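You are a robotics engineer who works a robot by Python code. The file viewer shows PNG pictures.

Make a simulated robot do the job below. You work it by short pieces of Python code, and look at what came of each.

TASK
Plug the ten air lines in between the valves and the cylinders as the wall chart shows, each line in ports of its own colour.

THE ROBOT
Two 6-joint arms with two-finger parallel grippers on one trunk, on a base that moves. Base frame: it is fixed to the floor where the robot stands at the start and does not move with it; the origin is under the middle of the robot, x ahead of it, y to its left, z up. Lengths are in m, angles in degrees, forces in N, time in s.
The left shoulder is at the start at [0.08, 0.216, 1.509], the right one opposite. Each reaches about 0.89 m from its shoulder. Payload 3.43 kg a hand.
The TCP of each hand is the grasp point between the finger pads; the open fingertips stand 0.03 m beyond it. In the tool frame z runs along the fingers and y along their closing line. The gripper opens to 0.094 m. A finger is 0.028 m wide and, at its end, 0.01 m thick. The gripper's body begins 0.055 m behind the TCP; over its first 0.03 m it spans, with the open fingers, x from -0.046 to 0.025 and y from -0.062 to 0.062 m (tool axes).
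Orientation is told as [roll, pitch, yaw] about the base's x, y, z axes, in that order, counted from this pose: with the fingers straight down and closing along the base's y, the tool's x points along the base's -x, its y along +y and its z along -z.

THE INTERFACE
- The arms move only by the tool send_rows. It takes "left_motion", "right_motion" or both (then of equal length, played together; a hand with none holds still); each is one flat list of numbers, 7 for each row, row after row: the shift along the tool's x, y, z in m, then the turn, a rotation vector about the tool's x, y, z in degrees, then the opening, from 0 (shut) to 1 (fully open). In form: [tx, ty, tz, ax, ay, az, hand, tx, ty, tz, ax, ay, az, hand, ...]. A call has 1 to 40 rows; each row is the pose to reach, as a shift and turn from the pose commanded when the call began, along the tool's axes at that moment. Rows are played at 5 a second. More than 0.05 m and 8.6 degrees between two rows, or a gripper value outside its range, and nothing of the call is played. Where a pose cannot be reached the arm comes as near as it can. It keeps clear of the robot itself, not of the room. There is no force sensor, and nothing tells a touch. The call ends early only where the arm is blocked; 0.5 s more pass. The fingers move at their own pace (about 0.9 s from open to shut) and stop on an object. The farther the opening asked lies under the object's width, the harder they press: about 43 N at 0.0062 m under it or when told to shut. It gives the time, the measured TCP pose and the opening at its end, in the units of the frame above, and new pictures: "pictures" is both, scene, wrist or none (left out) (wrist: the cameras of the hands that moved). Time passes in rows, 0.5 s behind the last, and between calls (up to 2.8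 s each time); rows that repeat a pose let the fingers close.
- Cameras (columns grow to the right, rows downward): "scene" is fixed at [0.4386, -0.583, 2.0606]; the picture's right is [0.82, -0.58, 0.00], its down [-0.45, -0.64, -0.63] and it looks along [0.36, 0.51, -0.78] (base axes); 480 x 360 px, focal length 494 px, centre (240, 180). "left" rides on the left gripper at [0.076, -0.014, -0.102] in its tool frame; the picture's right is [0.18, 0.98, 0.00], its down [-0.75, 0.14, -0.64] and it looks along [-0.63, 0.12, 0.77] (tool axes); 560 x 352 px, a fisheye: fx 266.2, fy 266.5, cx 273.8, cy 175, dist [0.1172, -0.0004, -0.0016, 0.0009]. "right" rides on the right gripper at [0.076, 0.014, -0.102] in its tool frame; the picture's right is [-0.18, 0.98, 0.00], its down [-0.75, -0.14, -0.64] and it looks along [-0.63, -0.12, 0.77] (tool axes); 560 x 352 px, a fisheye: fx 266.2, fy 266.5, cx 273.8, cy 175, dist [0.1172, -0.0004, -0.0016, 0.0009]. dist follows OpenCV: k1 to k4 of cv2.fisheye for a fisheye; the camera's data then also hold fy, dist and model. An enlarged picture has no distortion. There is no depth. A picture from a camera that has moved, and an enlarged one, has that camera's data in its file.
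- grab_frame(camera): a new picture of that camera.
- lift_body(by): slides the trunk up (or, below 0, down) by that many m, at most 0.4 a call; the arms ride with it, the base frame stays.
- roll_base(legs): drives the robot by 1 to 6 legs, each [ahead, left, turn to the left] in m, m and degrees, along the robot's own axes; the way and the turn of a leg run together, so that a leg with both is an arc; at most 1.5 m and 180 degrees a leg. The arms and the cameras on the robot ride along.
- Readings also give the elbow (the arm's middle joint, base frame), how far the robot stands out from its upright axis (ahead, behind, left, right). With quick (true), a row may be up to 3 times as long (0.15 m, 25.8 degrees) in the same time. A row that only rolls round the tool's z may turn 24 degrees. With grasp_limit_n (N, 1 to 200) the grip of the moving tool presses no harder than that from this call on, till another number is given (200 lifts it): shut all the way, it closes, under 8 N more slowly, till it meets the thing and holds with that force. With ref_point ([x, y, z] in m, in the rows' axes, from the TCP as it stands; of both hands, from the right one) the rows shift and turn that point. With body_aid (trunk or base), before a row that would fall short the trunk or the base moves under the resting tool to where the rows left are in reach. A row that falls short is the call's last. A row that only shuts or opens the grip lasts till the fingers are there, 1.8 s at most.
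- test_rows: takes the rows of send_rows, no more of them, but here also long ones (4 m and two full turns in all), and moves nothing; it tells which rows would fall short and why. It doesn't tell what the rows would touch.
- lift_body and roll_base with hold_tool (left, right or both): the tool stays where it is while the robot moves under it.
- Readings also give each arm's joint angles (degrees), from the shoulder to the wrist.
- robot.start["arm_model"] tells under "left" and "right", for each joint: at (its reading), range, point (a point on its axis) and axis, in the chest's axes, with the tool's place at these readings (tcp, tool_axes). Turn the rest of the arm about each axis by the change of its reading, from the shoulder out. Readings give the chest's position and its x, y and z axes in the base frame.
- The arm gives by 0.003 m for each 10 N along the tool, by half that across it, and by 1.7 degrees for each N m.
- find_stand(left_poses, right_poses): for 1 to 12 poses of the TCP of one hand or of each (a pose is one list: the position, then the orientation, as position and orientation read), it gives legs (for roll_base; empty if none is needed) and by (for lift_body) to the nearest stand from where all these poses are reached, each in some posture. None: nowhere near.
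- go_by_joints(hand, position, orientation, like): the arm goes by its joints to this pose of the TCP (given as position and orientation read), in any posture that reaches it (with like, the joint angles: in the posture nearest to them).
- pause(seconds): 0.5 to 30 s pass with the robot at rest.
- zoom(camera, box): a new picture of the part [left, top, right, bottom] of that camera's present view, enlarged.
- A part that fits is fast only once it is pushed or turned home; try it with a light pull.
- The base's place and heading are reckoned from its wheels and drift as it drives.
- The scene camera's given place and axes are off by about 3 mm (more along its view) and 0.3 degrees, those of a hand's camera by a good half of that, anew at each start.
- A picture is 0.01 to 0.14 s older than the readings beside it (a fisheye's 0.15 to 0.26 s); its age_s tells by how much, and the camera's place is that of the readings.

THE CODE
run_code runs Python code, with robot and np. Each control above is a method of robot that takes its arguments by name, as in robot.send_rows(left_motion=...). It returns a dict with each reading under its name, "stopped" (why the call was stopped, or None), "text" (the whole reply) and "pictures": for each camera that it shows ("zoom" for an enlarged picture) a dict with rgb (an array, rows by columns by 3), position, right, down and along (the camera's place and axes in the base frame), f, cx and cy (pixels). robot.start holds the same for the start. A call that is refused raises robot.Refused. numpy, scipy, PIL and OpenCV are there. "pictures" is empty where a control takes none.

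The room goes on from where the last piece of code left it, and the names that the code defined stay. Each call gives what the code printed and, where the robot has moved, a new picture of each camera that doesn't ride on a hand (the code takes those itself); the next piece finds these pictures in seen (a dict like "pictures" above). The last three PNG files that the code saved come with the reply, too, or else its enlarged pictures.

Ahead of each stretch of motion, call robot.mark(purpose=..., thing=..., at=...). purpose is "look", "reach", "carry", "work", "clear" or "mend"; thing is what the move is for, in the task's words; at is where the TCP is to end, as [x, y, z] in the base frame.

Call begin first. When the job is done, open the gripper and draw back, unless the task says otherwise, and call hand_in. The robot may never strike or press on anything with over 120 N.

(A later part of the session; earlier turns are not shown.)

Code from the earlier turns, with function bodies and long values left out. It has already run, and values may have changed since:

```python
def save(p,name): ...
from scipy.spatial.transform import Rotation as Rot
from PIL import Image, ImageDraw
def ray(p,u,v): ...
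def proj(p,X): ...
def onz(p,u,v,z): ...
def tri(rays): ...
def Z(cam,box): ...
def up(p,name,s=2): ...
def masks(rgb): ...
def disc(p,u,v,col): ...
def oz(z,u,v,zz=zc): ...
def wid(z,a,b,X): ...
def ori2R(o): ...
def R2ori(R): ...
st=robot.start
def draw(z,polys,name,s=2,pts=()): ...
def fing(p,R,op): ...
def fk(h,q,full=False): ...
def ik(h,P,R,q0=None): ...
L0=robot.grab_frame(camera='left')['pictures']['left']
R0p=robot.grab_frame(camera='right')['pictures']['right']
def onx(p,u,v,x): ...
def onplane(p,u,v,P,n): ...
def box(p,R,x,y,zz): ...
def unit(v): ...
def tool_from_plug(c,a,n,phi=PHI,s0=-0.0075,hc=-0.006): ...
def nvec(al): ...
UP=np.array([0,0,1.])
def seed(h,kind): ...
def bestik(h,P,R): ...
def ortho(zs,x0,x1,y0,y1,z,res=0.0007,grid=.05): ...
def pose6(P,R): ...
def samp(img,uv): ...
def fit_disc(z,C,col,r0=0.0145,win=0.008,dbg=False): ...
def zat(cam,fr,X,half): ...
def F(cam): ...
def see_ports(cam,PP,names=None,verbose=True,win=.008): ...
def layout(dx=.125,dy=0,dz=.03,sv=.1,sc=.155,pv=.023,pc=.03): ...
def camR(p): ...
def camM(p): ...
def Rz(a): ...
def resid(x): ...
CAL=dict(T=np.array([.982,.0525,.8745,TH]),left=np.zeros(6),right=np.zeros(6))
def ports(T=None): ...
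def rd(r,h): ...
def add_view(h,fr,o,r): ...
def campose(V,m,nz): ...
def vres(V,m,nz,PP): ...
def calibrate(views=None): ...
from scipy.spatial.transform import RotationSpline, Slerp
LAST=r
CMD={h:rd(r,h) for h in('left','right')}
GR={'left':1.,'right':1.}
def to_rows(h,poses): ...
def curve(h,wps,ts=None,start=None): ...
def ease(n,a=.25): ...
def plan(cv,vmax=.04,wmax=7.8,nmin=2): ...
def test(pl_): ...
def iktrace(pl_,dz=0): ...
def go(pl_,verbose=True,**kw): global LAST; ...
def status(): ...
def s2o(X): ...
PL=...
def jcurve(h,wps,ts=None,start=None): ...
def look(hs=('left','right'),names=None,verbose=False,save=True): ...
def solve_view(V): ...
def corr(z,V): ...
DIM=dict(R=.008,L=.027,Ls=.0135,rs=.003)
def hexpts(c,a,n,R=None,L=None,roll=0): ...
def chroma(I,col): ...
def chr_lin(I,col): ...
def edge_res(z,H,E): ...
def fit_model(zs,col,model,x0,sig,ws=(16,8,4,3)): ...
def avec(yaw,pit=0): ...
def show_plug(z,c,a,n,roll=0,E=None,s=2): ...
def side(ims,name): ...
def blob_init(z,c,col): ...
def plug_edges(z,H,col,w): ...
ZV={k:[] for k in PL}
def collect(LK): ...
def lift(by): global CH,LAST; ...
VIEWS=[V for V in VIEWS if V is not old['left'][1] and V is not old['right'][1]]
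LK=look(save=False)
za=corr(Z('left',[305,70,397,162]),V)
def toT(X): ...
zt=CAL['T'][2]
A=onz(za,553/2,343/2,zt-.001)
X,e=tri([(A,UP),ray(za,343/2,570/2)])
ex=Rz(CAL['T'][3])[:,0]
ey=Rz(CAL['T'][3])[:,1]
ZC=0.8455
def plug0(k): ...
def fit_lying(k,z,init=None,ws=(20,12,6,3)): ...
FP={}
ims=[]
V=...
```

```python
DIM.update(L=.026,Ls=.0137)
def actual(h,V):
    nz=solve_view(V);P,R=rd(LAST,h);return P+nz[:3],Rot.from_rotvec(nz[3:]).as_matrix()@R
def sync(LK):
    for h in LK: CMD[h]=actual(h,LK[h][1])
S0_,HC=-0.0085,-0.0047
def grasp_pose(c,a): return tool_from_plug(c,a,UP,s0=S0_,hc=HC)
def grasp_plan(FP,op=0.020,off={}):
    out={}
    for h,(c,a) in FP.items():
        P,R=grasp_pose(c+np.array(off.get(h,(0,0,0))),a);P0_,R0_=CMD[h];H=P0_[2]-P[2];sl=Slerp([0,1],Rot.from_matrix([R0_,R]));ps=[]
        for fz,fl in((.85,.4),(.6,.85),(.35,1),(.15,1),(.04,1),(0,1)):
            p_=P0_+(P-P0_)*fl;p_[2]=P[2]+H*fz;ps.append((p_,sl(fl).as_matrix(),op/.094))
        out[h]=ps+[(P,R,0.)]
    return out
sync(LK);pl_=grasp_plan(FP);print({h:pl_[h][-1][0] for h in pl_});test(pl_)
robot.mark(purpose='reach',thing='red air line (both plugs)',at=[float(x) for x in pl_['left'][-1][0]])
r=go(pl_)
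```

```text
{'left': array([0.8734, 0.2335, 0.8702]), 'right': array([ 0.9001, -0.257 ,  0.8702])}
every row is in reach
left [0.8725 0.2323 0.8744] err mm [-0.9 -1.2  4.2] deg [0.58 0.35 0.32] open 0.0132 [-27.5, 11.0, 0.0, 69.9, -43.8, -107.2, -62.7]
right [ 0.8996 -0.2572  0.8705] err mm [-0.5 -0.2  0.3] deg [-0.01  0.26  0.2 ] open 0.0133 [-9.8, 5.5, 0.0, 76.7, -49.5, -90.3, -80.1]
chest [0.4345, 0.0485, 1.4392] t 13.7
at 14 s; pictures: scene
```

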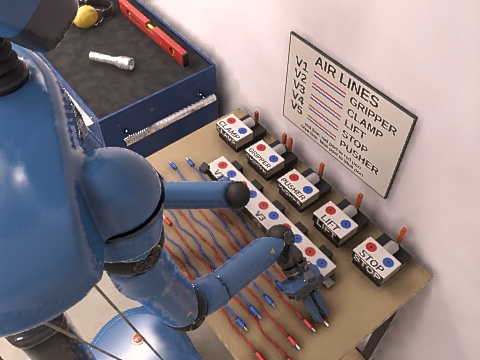

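```python
LK=look(save=False);ims=[];GZ={}
for h in FP:
    fr,V=LK[h];c,a=FP[h];z=corr(zat(h,fr,c+a*.004,46),V);GZ[h]=z;ims.append(show_plug(z,c,a,UP,np.pi/6).crop((210,0,910,1120)))
side(ims,'a.png');side([Image.fromarray(LK[h][0]['rgb']) for h in LK],'b.png')
```

```text
left ports seen ['V1r', 'CLAMPr', 'V1b']
right ports seen []
at 14 s; pictures: a.png, b.png
```

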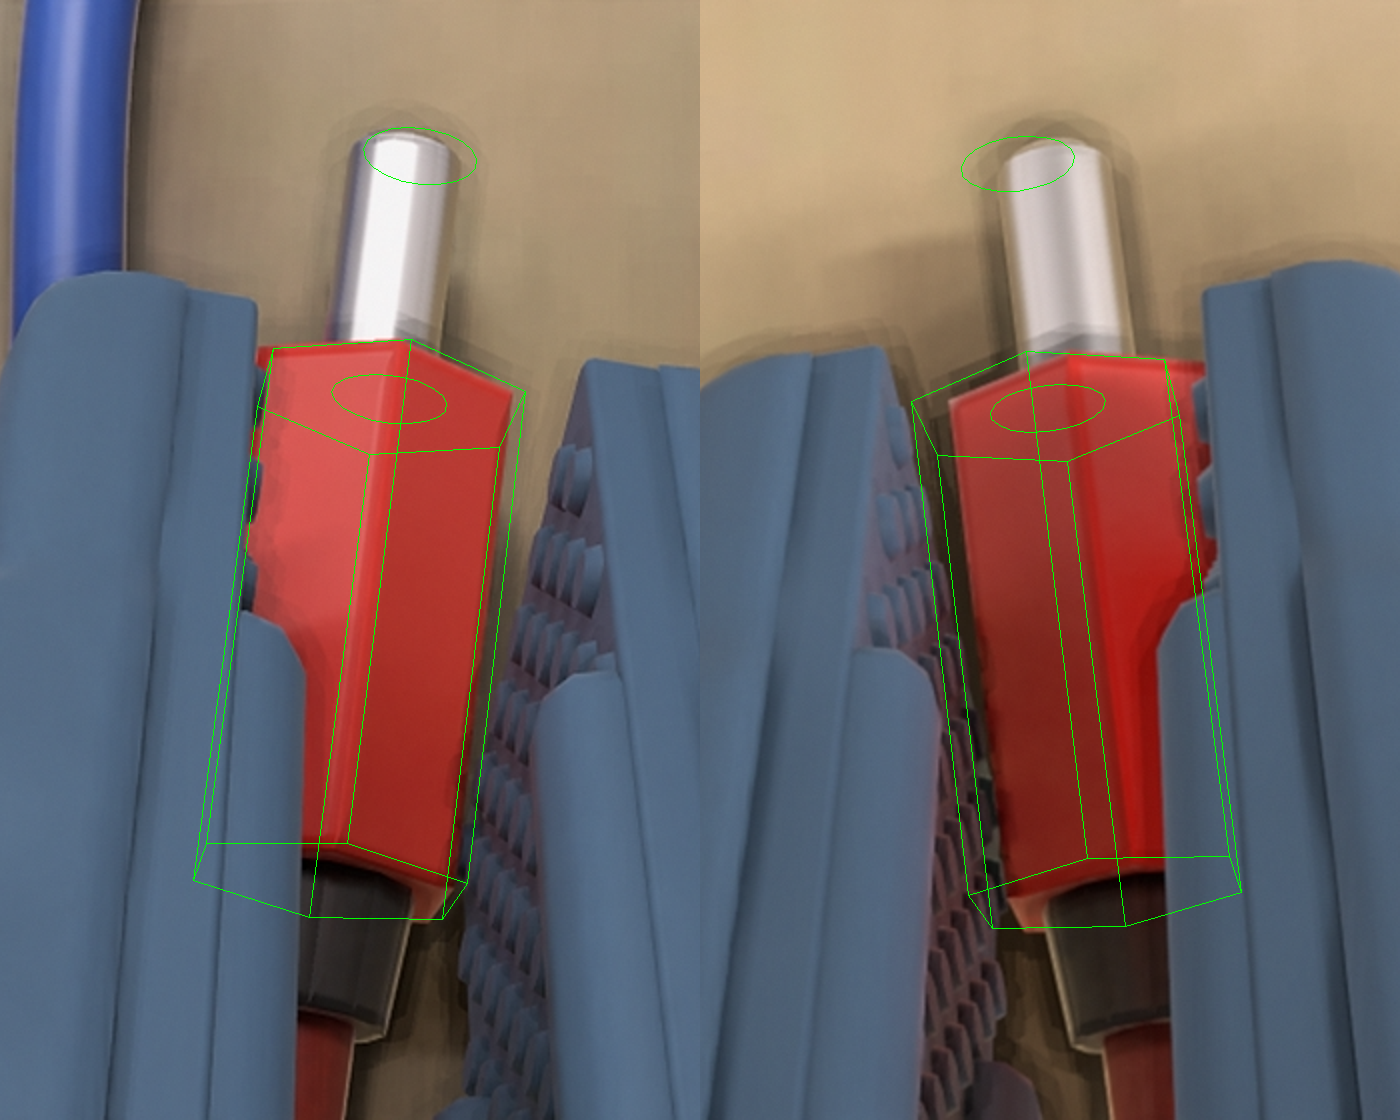

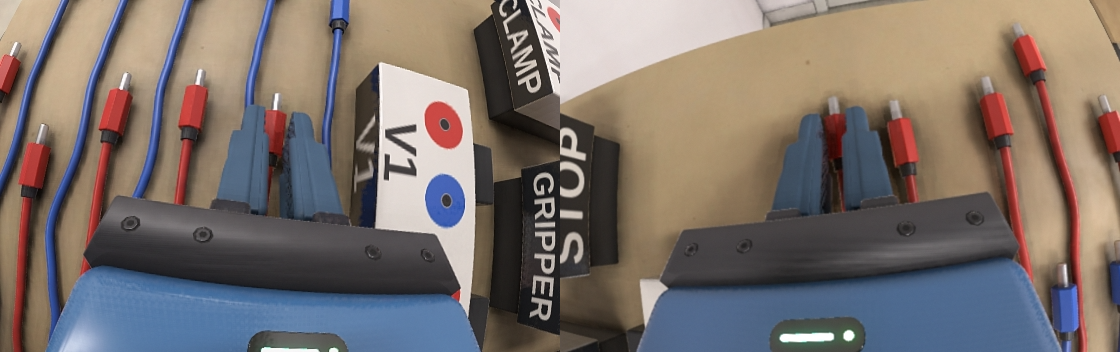

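```python
print(solve_view(LK['left'][1])*1e3,actual('left',LK['left'][1])[0])
z=corr(Z('left',[190,70,330,210]),LK['left'][1]);up(z,'a.png')
z=GZ['left'];print('blue hose',onz(z,(210+75)/2,100/2,.8425))
z=Z('scene',[160,150,260,225]);up(z,'b.png')
```

```text
[-0.3261 -0.2688 -0.2056  0.3752  0.2887  0.1216] [0.8722 0.232  0.8742]
blue hose [0.8524 0.2821 0.8425]
at 14 s; pictures: a.png, b.png
```

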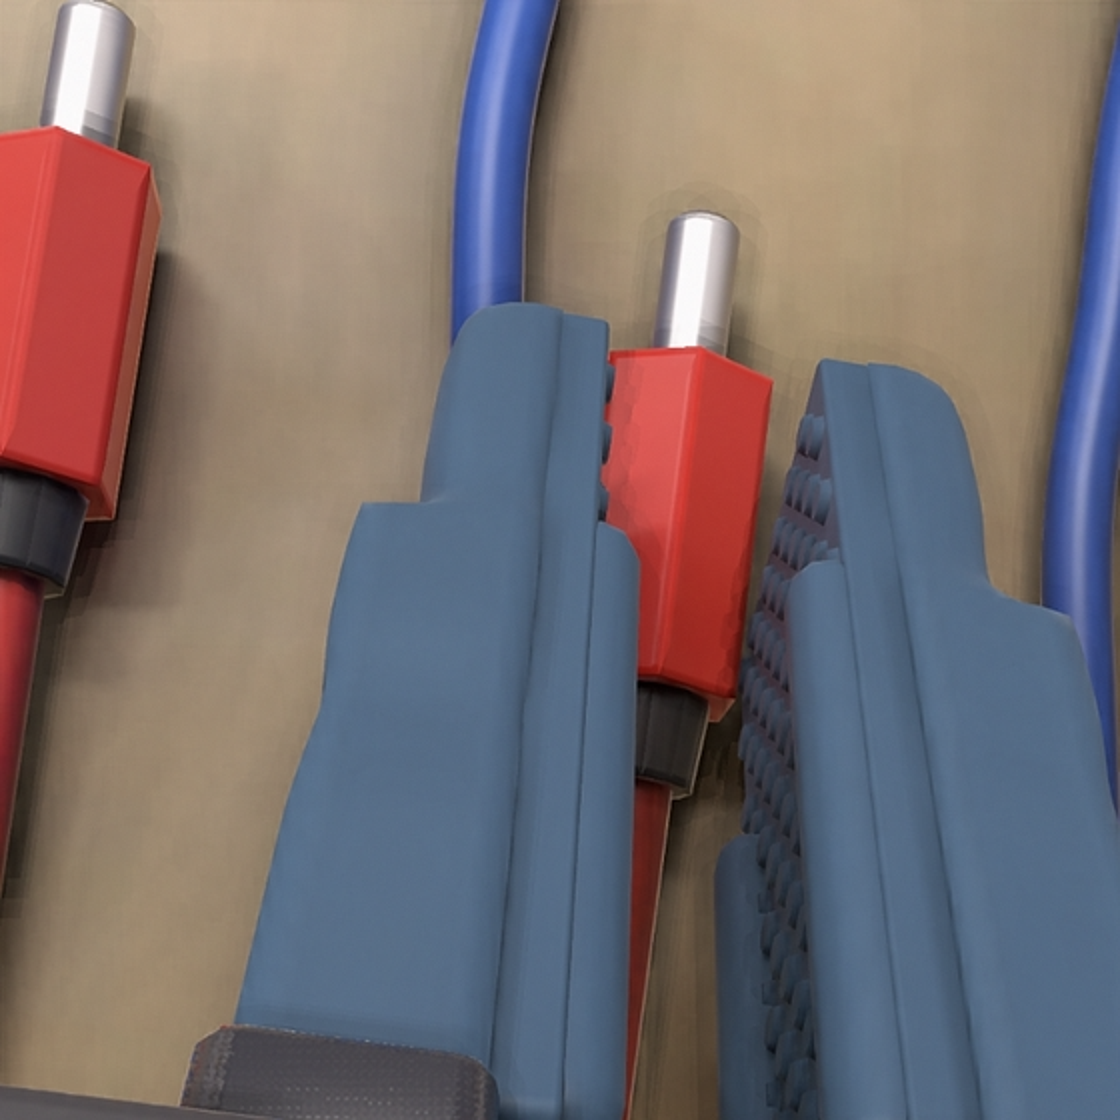

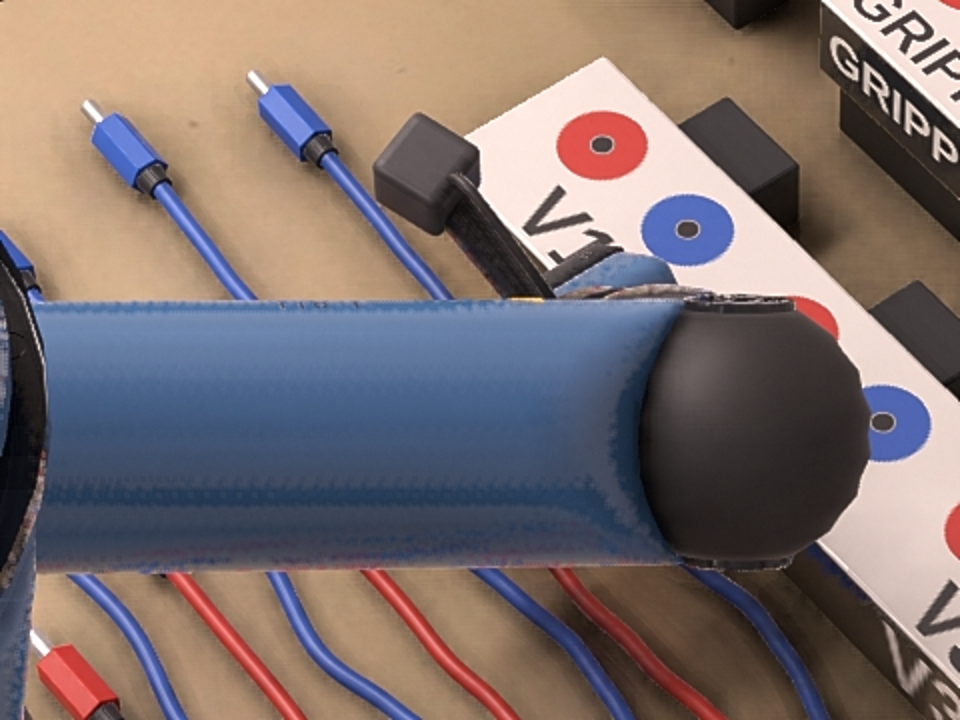

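```python
P,R=CMD['left']
robot.mark(purpose='mend',thing='red air line (left plug)',at=[float(x) for x in P+UP*.012])
r=go({'left':[(P+UP*.002,R,.032/.094),(P+UP*.008,R,.032/.094),(P+UP*.012,R,.017/.094),(P+UP*.012,R,.017/.094)]})
```

```text
left [0.8729 0.2335 0.8824] err mm [-0.5  0.   0.2] deg [-0.    0.06  0.01] open 0.0179 [-27.3, 10.2, 0.0, 73.0, -44.0, -108.0, -64.2]
right [ 0.8999 -0.2585  0.8704] err mm [-0.2 -1.5  0.2] deg [-0.02  0.32  0.12] open 0.0133 [-9.9, 5.5, 0.0, 76.8, -49.5, -90.4, -80.1]
chest [0.4361, 0.0494, 1.4395] t 14.7
at 15 s; pictures: scene
```

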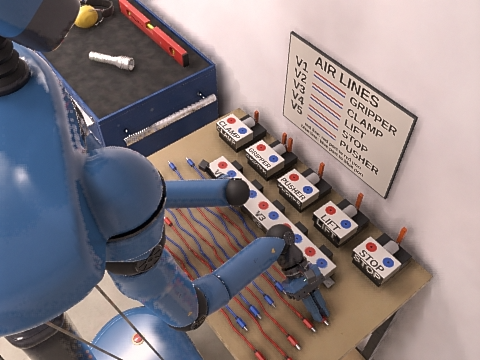

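```python
LK.update(look(('left',),save=False));fr,V=LK['left']
z=corr(Z('left',[190,70,330,210]),V);up(z,'a.png')
z=corr(zat('left',fr,FP['left'][0],46),V)
c,a,im=fit_lying(('r4','left'),z,FP['left']);im.save('b.png');FP['left']=(c,a);print(actual('left',V)[0])
```

```text
left ports seen ['V1r', 'V1b']
('r4', 'left') [0.8716 0.255  0.8455] moved [-0.6 -0.2] yaw 93.2 roll 30.0 res 0.03 78
[0.8726 0.2341 0.8808]
at 15 s; pictures: a.png, b.png
```

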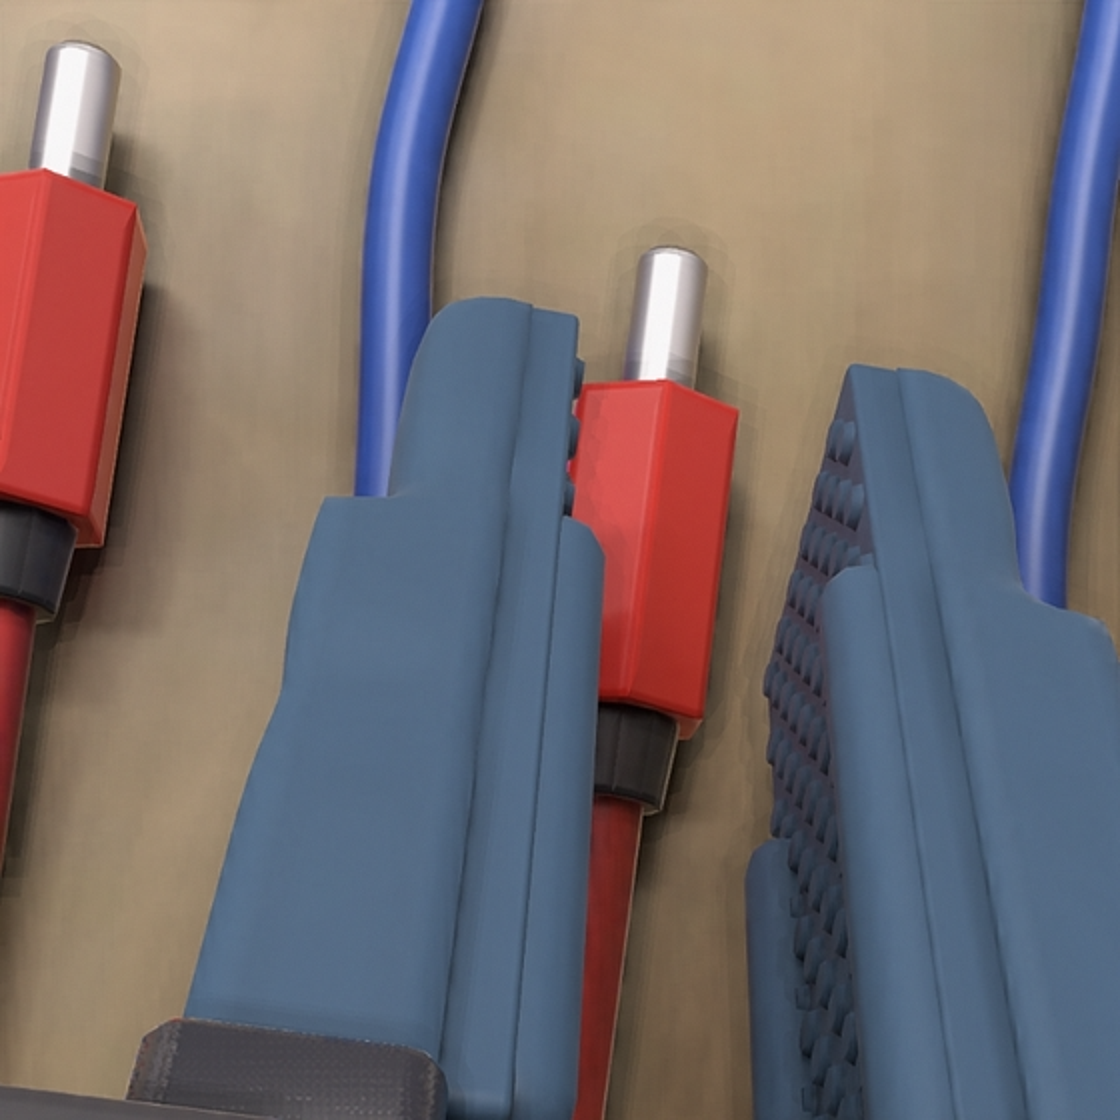

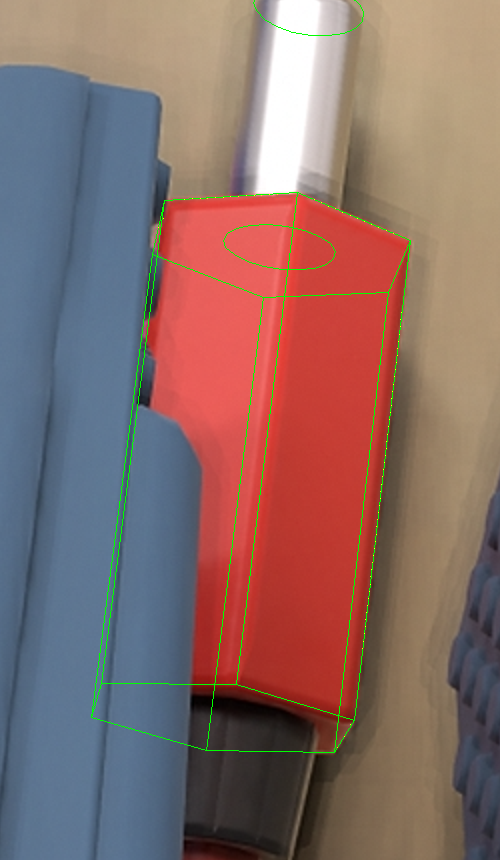

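```python
z=corr(Z('left',[190,70,330,210]),V);c,a=FP['left'];b=np.cross(a,UP)
for u,v in((398,300),(394,480),(1040,560)):
    X=onz(z,u/2,v/2,.8425);print(((X-c)@a*1e3).round(1),((X-c)@b*1e3).round(1))
CMD['left']=((CMD['left'][0]+actual('left',V)[0])/2,CMD['left'][1])
P,R=grasp_pose(c,a);g=GR['left']
ps=[(P+UP*.009+b*.0005,R,g),(P+UP*.0065+b*.002,R,g),(P+UP*.006+b*.004,R,g),(P+UP*.002+b*.004,R,g),(P+b*.0035,R,g),(P+b*.003,R,0)]
robot.mark(purpose='mend',thing='red air line (left plug)',at=[float(x) for x in ps[-1][0]])
r=go({'left':ps})
```

```text
20.5 -22.3
4.8 -20.5
6.8 34.8
left [0.8778 0.2333 0.8708] err mm [ 2.  -0.2  0.6] deg [-0.   -0.   -0.12] open 0.0137 [-27.2, 11.3, 0.0, 69.3, -43.5, -106.1, -62.5]
right [ 0.9001 -0.2583  0.8704] err mm [ 0.  -1.3  0.2] deg [-0.02  0.32  0.12] open 0.0133 [-9.9, 5.5, 0.0, 76.8, -49.5, -90.4, -80.1]
chest [0.4364, 0.0496, 1.4395] t 16.7
at 17 s; pictures: scene, 221_zoom.png
```

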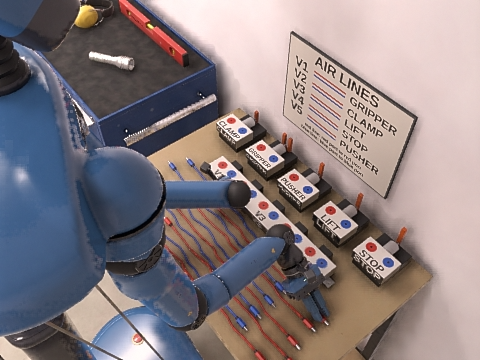

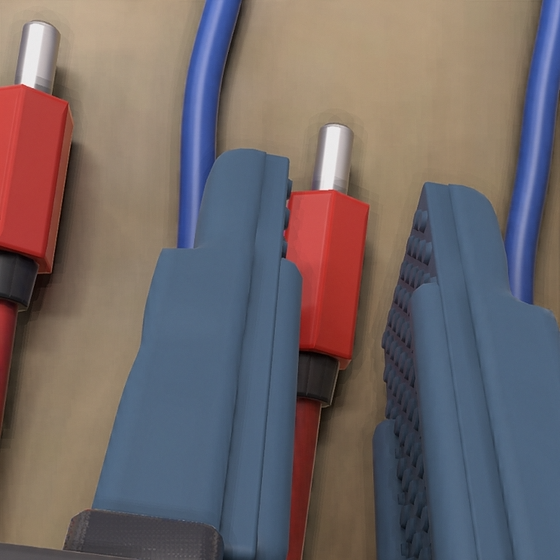

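```python
LK=look(save=False);ims=[];GZ={}
for h in FP:
    fr,V=LK[h];c,a=FP[h];z=corr(zat(h,fr,c+a*.004,46),V);GZ[h]=z;print(actual(h,V)[0])
    c,a,im=fit_lying(('r4',h),z,(c+(b*.003 if h=='left' else 0),a),ws=(24,14,6,3));FP[h]=(c,a)
    ims.append(show_plug(z,c,a,UP,np.pi/6).crop((210,0,910,1120)))
side(ims,'a.png');side([Image.fromarray(LK[h][0]['rgb']) for h in LK],'b.png')
```

```text
left ports seen ['V1r', 'CLAMPr', 'V1b']
right ports seen []
[0.8776 0.2329 0.8701]
('r4', 'left') [0.8771 0.2555 0.8455] moved [2.5 0.3] yaw 91.1 roll 32.0 res 0.15 81
[ 0.9001 -0.2583  0.8704]
('r4', 'right') [ 0.9023 -0.2775  0.8455] moved [1.1 1.1] yaw -86.9 roll 32.0 res 0.08 78
at 17 s; pictures: a.png, b.png
```

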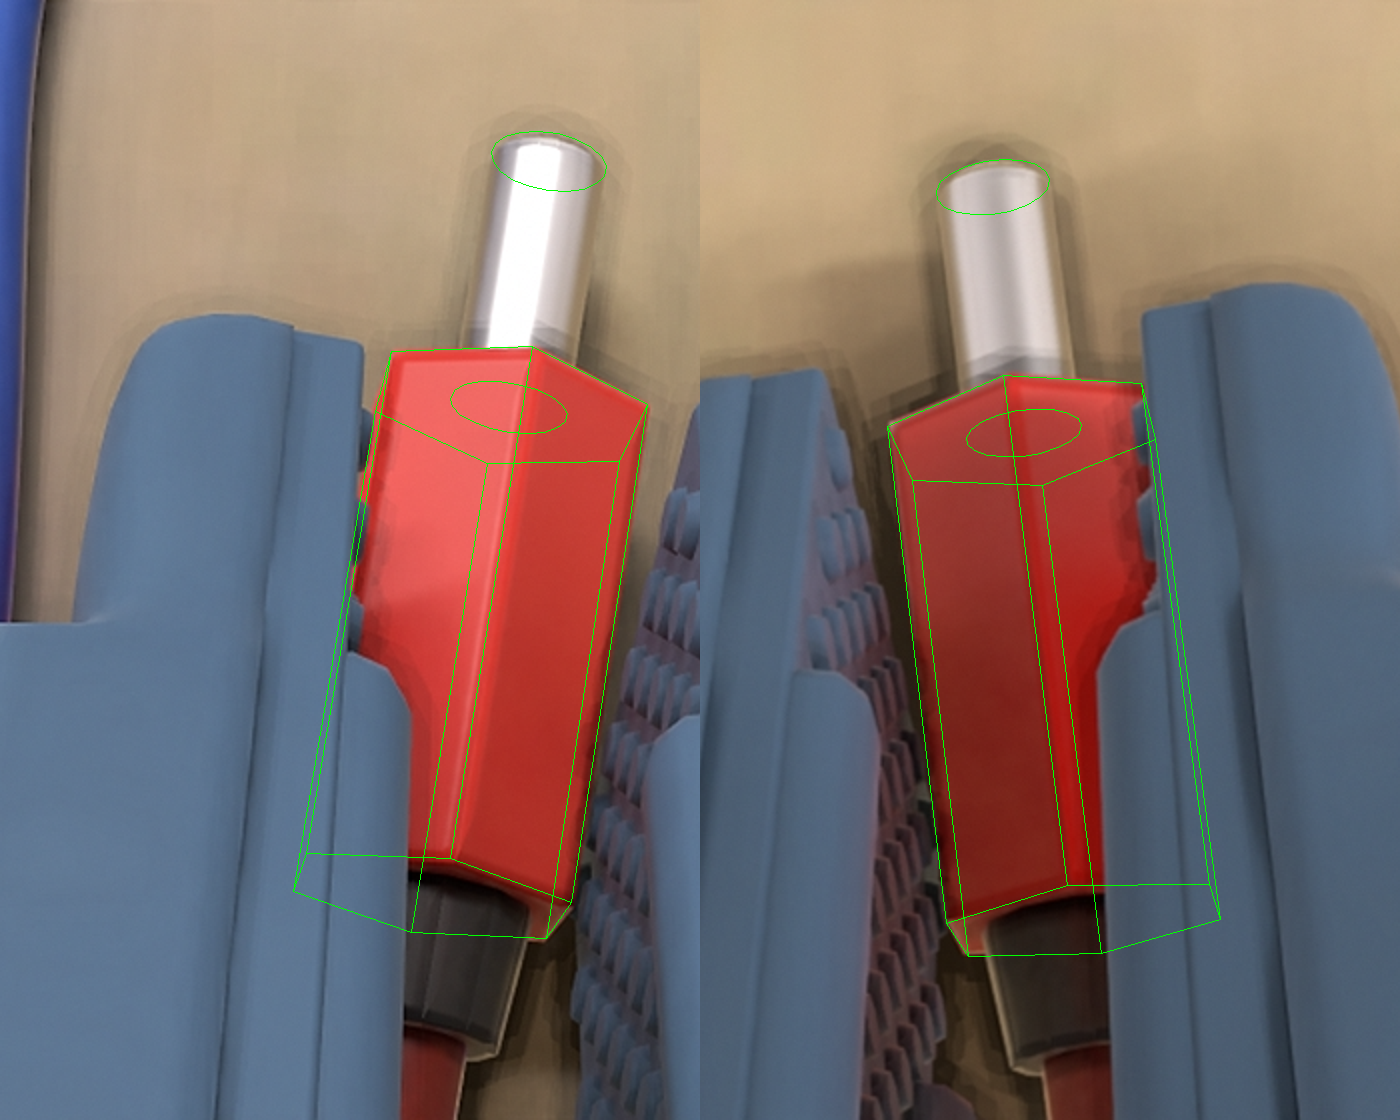

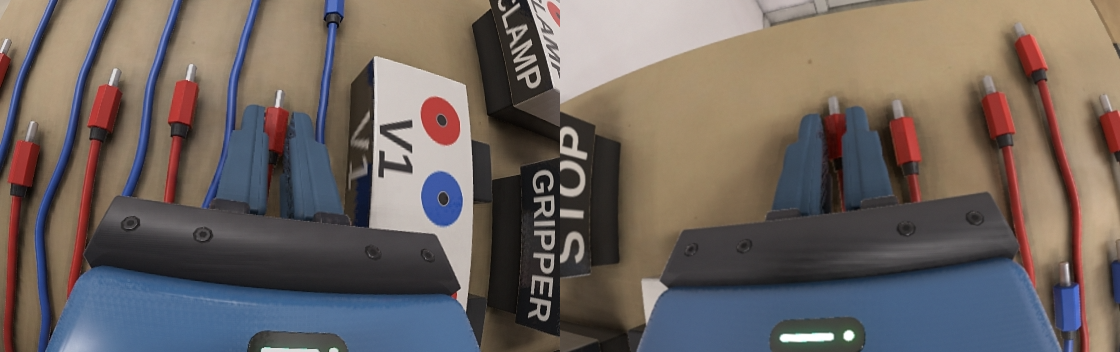

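```python
def frame(a,n):
    a=unit(a);n=unit(n-a*(n@a));return np.stack([n,np.cross(a,n),a],1)
IH={}
def set_inhand(h,V,c,a,n=UP):
    P,R=actual(h,V);IH[h]=(R.T@(c-P),R.T@frame(a,n));print(h,'in hand',(IH[h][0]*1e3).round(1),'axis',IH[h][1][:,2])
def tool_for(h,c,a,n):
    R=frame(a,n)@IH[h][1].T;return c-R@IH[h][0],R
def plug_of(h,P,R): Fm=R@IH[h][1];return P+R@IH[h][0],Fm[:,2],Fm[:,0]
def an(h,th,al):
    o=nvec(al);t=np.radians(th);return np.cos(t)*o-np.sin(t)*UP,np.cos(t)*UP+np.sin(t)*o
def wp(h,c,th,al,g=0.): return tool_for(h,np.array(c,float),*an(h,th,al))+(g,)
for h in FP: set_inhand(h,LK[h][1],*FP[h])
sync({'left':LK['left']})
cv={'left':jcurve('left',[wp('left',(.878,.247,.88),14,90),wp('left',(.90,.25,.95),55,80),wp('left',(.935,.27,.98),90,58)],ts=[.2,.58,1]),
    'right':jcurve('right',[wp('right',(.903,-.258,.88),14,-90),wp('right',(.93,-.175,.96),55,-80),wp('right',(1.0,0.,1.0),90,-55)],ts=[.2,.58,1])}
pl_=plan(cv);iktrace(pl_);test(pl_)
def report(pl_):
    for i in range(0,len(pl_['left']),2):
        X={h:plug_of(h,*pl_[h][i][:2]) for h in pl_};W={h:pl_[h][i][0]-.205*pl_[h][i][1][:,2] for h in pl_}
        print(i,X['left'][0].round(3),X['right'][0].round(3),'sep %.3f'%np.linalg.norm(X['left'][0]-X['right'][0]),'tilt',[round(np.degrees(np.arcsin(-X[h][1][2]))) for h in X],'wrists %.2f'%np.linalg.norm(W['left']-W['right']))
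report(pl_)
```

```text
left in hand [-4.3  0.7 33.1] axis [0.6419 0.0353 0.766 ]
right in hand [-6.7 -1.3 30.8] axis [ 0.6428 -0.0003  0.7661]
IK miss left 2 0.013 [   2.    7.    0.  108.    6. -115.  -75.]
IK miss right 2 0.005 [   5.   12.    0.  104.    6. -115.  -86.]
left [9, 9, 8, 7, 6, 5, 4, 3, 2, 1, 0, 'X', 'X', 'X', 1, 3, 5, 8, 10, 12, 14, 15, 15] [  22.    2.    0.  109.   40. -100.  -65.]
right [25, 24, 24, 23, 21, 19, 17, 13, 10, 6, 3, 0, 'X', 0, 2, 5, 9, 14, 19, 23, 26, 28, 28] [ -5.   9.   0. 103.  31. -87. -48.]
left hand would fall short: row 13 (row 13: joint 5 at its end (1 is at the shoulder); short by 0.008 m and 5.0 degrees; another posture of the arm reaches the last pose; with body_aid the robot looks for a place from which the rows are in reach)
0 [0.877 0.255 0.847] [ 0.902 -0.276  0.846] sep 0.532 tilt [0, 0] wrists 0.18
2 [0.877 0.253 0.854] [ 0.903 -0.274  0.855] sep 0.527 tilt [3, 3] wrists 0.19
4 [0.876 0.25  0.868] [ 0.904 -0.267  0.871] sep 0.518 tilt [8, 8] wrists 0.21
6 [0.881 0.245 0.887] [ 0.902 -0.252  0.884] sep 0.498 tilt [18, 18] wrists 0.25
8 [0.89  0.243 0.91 ] [ 0.91  -0.23   0.907] sep 0.473 tilt [31, 31] wrists 0.33
10 [0.898 0.246 0.936] [ 0.924 -0.203  0.941] sep 0.450 tilt [44, 45] wrists 0.42
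12 [0.9  0.25 0.95] [ 0.93  -0.173  0.96 ] sep 0.424 tilt [56, 55] wrists 0.48
14 [0.902 0.253 0.954] [ 0.94  -0.136  0.966] sep 0.391 tilt [65, 64] wrists 0.52
16 [0.911 0.257 0.961] [ 0.962 -0.09   0.976] sep 0.351 tilt [75, 73] wrists 0.54
18 [0.923 0.263 0.97 ] [ 0.984 -0.043  0.988] sep 0.312 tilt [83, 82] wrists 0.54
20 [0.932 0.268 0.977] [ 0.996 -0.011  0.997] sep 0.287 tilt [88, 88] wrists 0.54
22 [0.935 0.27  0.98 ] [ 1. -0.  1.] sep 0.278 tilt [90, 90] wrists 0.54
at 17 s; pictures: scene
```

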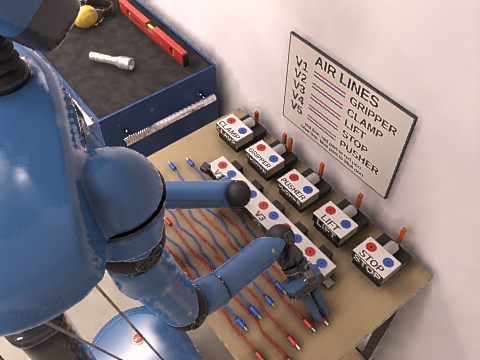

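```python
MNT={}
for h,p_ in(('left',L0),('right',R0p)):
    P,R=rd(st,h);MNT[h]=(R.T@(p_['position']-P),R.T@camR(p_));print(h,MNT[h][0]*1e3,MNT[h][1].T.round(4))
def tcp_of(h,o,M): R=M@MNT[h][1].T;return o-R@MNT[h][0],R
for V in VIEWS: V['tcp']=tcp_of(V['h'],V['o'],V['M'])[0]
def add_view(h,fr,o,r=None):
    M=camM(fr);ob={}
    for k,v in o.items():
        if v['n']>=55 and v['res']<8e-5:
            ob[k]=(unit(M.T@(v['c']-fr['position'])),np.linalg.norm(v['c']-fr['position'])*0.015/v['r'],v['n'])
    V=dict(h=h,o=np.array(fr['position']),M=camR(fr),ob=ob);V['tcp']=tcp_of(h,V['o'],V['M'])[0];VIEWS.append(V);return V
def actual(h,V):
    nz=solve_view(V);P,R=tcp_of(h,V['o'],V['M']);return P+nz[:3],Rot.from_rotvec(nz[3:]).as_matrix()@R
for h in FP:
    print(h,actual(h,LK[h][1])[0],LK[h][1]['tcp'],rd(LAST,h)[0],CMD[h][0]);set_inhand(h,LK[h][1],*FP[h])
for h,(u,v) in(('left',(362+210,345)),('right',(1143-700+210,312))):
    c,a=FP[h];X=onz(GZ[h],u/2,v/2,.8395+.0225);P,R=actual(h,LK[h][1]);print(h,'corner s',(X-c)@a*1e3,'tool',R.T@(X-P)*1e3)
```

```text
left [  74.573   -15.8914 -103.4452] [[ 0.1864  0.9825 -0.0024]
 [-0.7536  0.1414 -0.642 ]
 [-0.6304  0.1215  0.7667]]
right [  77.9      14.2761 -100.8752] [[-0.1836  0.983   0.001 ]
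 [-0.7534 -0.1401 -0.6425]
 [-0.6314 -0.1187  0.7663]]
left [0.879  0.2334 0.8721] [0.8793 0.2338 0.8728] [0.8778 0.2333 0.8708] [0.8776 0.2329 0.8701]
left in hand [-6.2 -0.6 34.1] axis [0.6418 0.0356 0.766 ]
right [ 0.9018 -0.2558  0.8699] [ 0.9018 -0.2558  0.8699] [ 0.9001 -0.2583  0.8704] [ 0.9001 -0.257   0.8702]
right in hand [-4.8  0.5 32.3] axis [ 0.6422 -0.      0.7665]
left corner s 7.180392619093067 tool [11.2473 -8.8669 29.2131]
right corner s 10.980883766649907 tool [14.8931  8.1185 30.1918]
at 17 s; pictures: none, as the robot has not moved
```

```python
def nominal(h):
    s=1 if h=='left' else -1;az=np.radians(10.68);e=np.radians(39.95)
    right=np.array([s*np.sin(az),np.cos(az),0]);al=np.array([-np.sin(e)*np.cos(az),s*np.sin(e)*np.sin(az),np.cos(e)])
    return np.array([.076,-s*.0143,-.102]),np.stack([right,np.cross(al,right),al],1)
MNT={h:nominal(h) for h in('left','right')}
for V in VIEWS: V['tcp']=tcp_of(V['h'],V['o'],V['M'])[0]
for h in FP: set_inhand(h,LK[h][1],*FP[h])
sync({'left':LK['left']})
cv={'left':jcurve('left',[wp('left',(.88,.247,.878),14,90),wp('left',(.905,.245,.935),55,72),wp('left',(.94,.27,.975),90,55)],ts=[.2,.58,1]),
    'right':jcurve('right',[wp('right',(.903,-.258,.878),14,-90),wp('right',(.93,-.17,.95),55,-74),wp('right',(1.0,0.,1.0),90,-55)],ts=[.2,.58,1])}
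pl_=plan(cv);iktrace(pl_)
t=robot.test_rows(**{h+'_motion':to_rows(h,ps) for h,ps in pl_.items()})['text'];print(t)
if t.startswith('every'):
    robot.mark(purpose='carry',thing='red air line to V1 and GRIPPER',at=[float(x) for x in pl_['left'][-1][0]])
    r=go(pl_,pictures='wrist')
    for h in FP:
        P,R=rd(r,h);p_=r['pictures'][h];print(h,R.T@(p_['position']-P)*1e3,(R.T@camR(p_)).T.round(4))
    side([Image.fromarray(r['pictures'][h]['rgb']) for h in FP],'b.png')
```

```text
left in hand [-4.8  0.5 35.5] axis [0.6413 0.0345 0.7665]
right in hand [-6.6  0.5 31.3] axis [0.6425 0.0019 0.7663]
left [9, 8, 8, 7, 6, 5, 5, 4, 4, 3, 3, 2, 2, 2, 3, 4, 6, 9, 11, 13, 15, 17, 17, 18] [ 22.   2.   0. 109.  39. -97. -63.]
right [25, 24, 24, 23, 22, 20, 18, 15, 12, 9, 6, 3, 2, 2, 3, 5, 8, 12, 16, 20, 23, 26, 28, 28] [ -5.   9.   0. 103.  31. -87. -48.]
every row is in reach
left [0.923  0.2921 0.9983] err mm [-0.9  1.  -0.8] deg [ 0.21 -0.11  0.13] open 0.0002 [22.1, 1.1, 0.0, 109.6, 38.9, -97.4, -63.5]
right [ 0.9863 -0.0213  1.0202] err mm [-0.9  0.4  0.5] deg [0.15 0.21 0.52] open 0.0133 [-4.4, 9.3, 0.0, 103.8, 31.5, -87.4, -48.4]
chest [0.4379, 0.0491, 1.4392] t 22.5
left [  74.9209  -13.1597 -101.023 ] [[ 0.1846  0.9828  0.001 ]
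 [-0.754   0.1423 -0.6413]
 [-0.6304  0.1176  0.7673]]
right [  76.5439   13.7364 -103.2123] [[-0.1868  0.9824  0.0029]
 [-0.7532 -0.1413 -0.6425]
 [-0.6308 -0.1221  0.7663]]
at 23 s; pictures: scene, b.png
```

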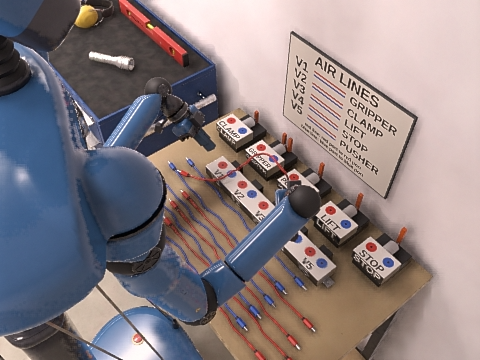

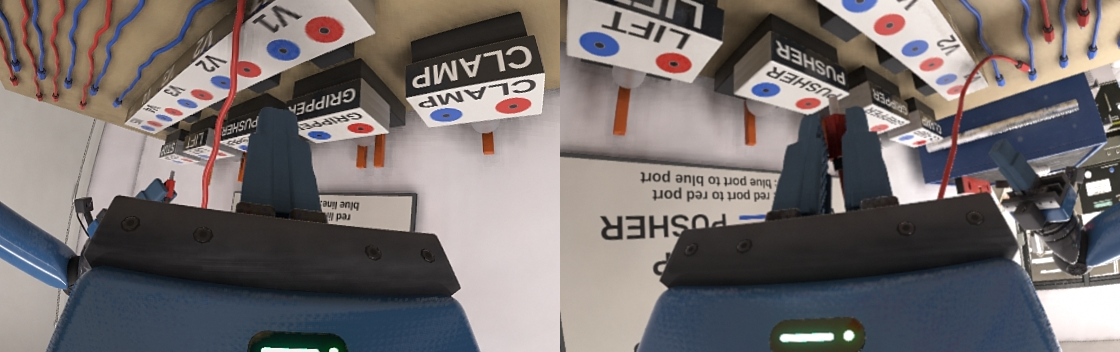

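```python
LK=look()
z=Z('scene',[160,110,320,230]);up(z,'a.png')
```

```text
left ports seen ['V1r', 'CLAMPr', 'V1b', 'CLAMPb', 'V2r', 'GRIPPERr', 'V2b', 'GRIPPERb', 'V3r', 'V3b', 'V4r', 'V4b', 'V5r']
right ports seen ['V1r', 'V2r', 'GRIPPERr', 'V2b', 'V3r', 'PUSHERr', 'PUSHERb', 'LIFTr', 'LIFTb']
at 23 s; pictures: left.png, right.png, a.png
```

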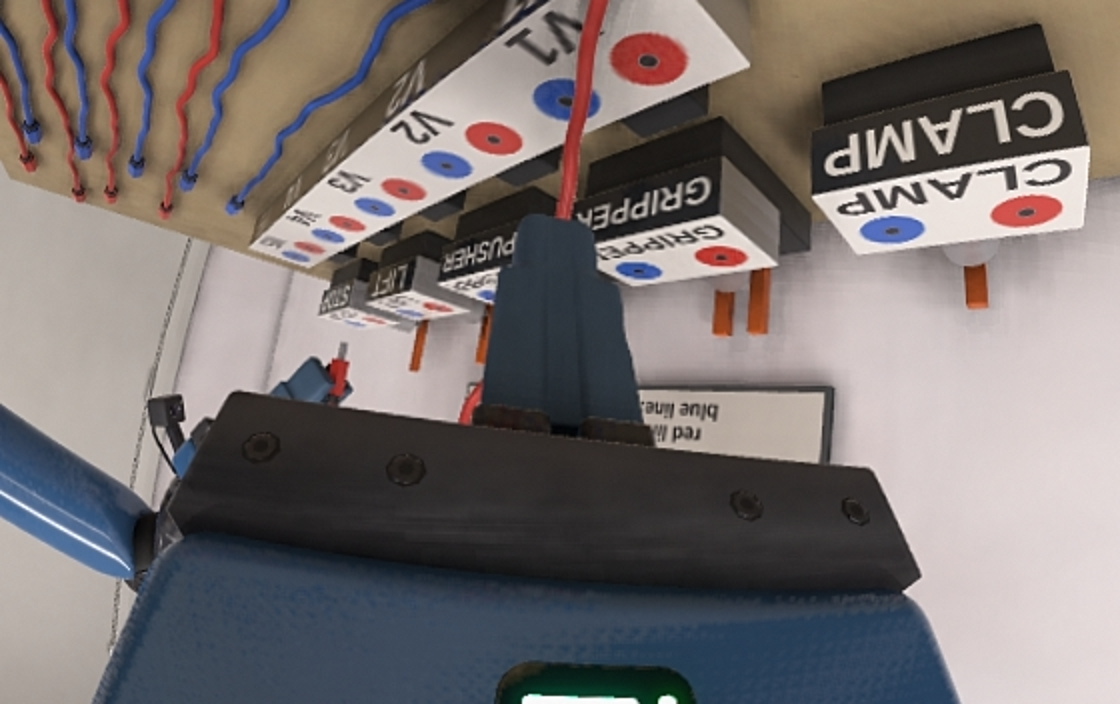

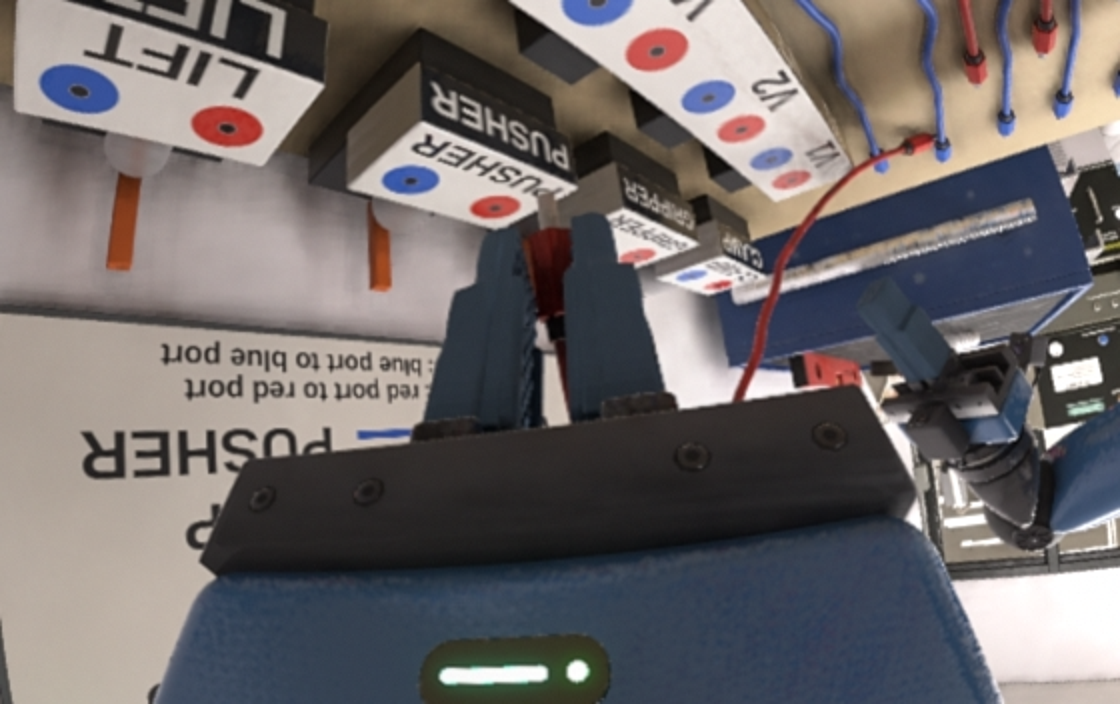

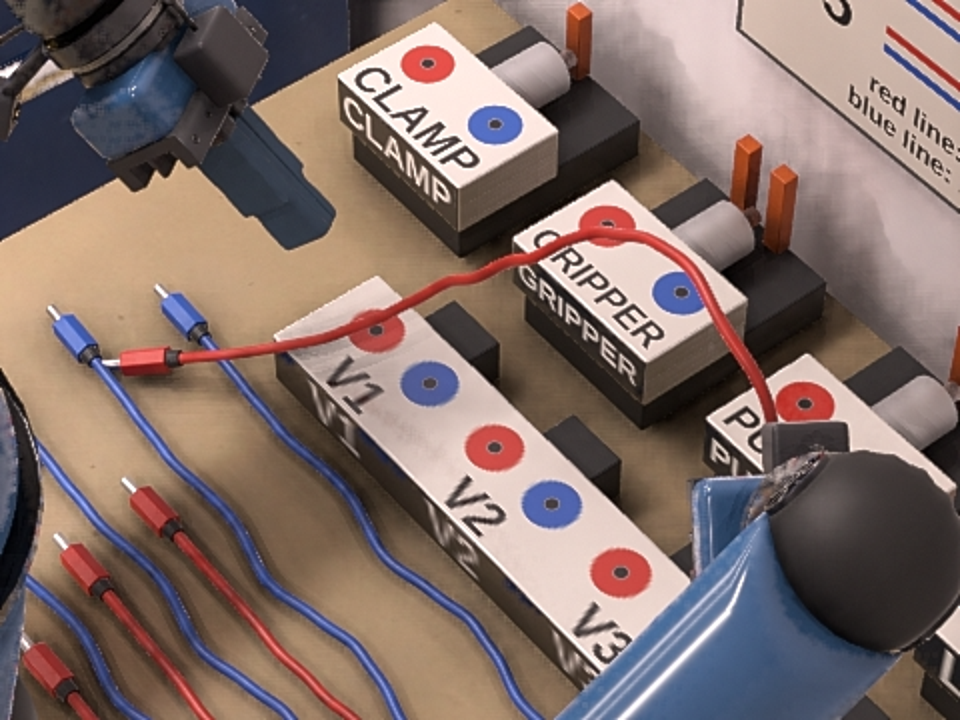

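```python
calibrate()
zr1=corr(Z('right',[415,30,507,122]),LK['right'][1]);up(zr1,'a.png')
zs5=Z('scene',[160,145,220,190]);up(zs5,'b.png')
P,R=actual('right',LK['right'][1]);c,a,n=plug_of('right',P,R)
z1=corr(zat('right',LK['right'][0],c+a*.004,46),LK['right'][1]);z2=corr(zat('left',LK['left'][0],c,46),LK['left'][1])
side([show_plug(z1,c,a,n,np.pi/6).crop((210,0,910,1120)),show_plug(z2,c,a,n,np.pi/6).crop((210,0,910,1120))],'c.png')
```

```text
T [0.9814 0.0529 0.8767] 3.057420946853353 rms 0.85 
L [-0.61 -0.23  0.39 -0.14 -0.16  0.02] R [-0.87  0.92 -4.57  0.17 -0.18 -0.03]
[[ 0.42  0.62 -0.48  0.05  0.04 -0.05]
 [ 1.15 -0.17  0.39  0.06  0.02  0.01]
 [ 0.56  0.15  0.56 -0.02 -0.08  0.03]
 [-0.17 -0.38  0.33 -0.02 -0.03 -0.04]
 [-0.41 -0.22  0.47 -0.08 -0.   -0.04]
 [-0.07 -0.11  0.11  0.03 -0.    0.  ]
 [-0.06  0.76 -1.27  0.01  0.04  0.04]
 [ 0.04 -0.28 -0.4   0.05 -0.    0.04]
 [-1.62  0.18  0.27 -0.06 -0.05 -0.08]
 [-0.13 -0.39 -0.33 -0.06 -0.07 -0.06]]
at 23 s; pictures: a.png, b.png, c.png
```

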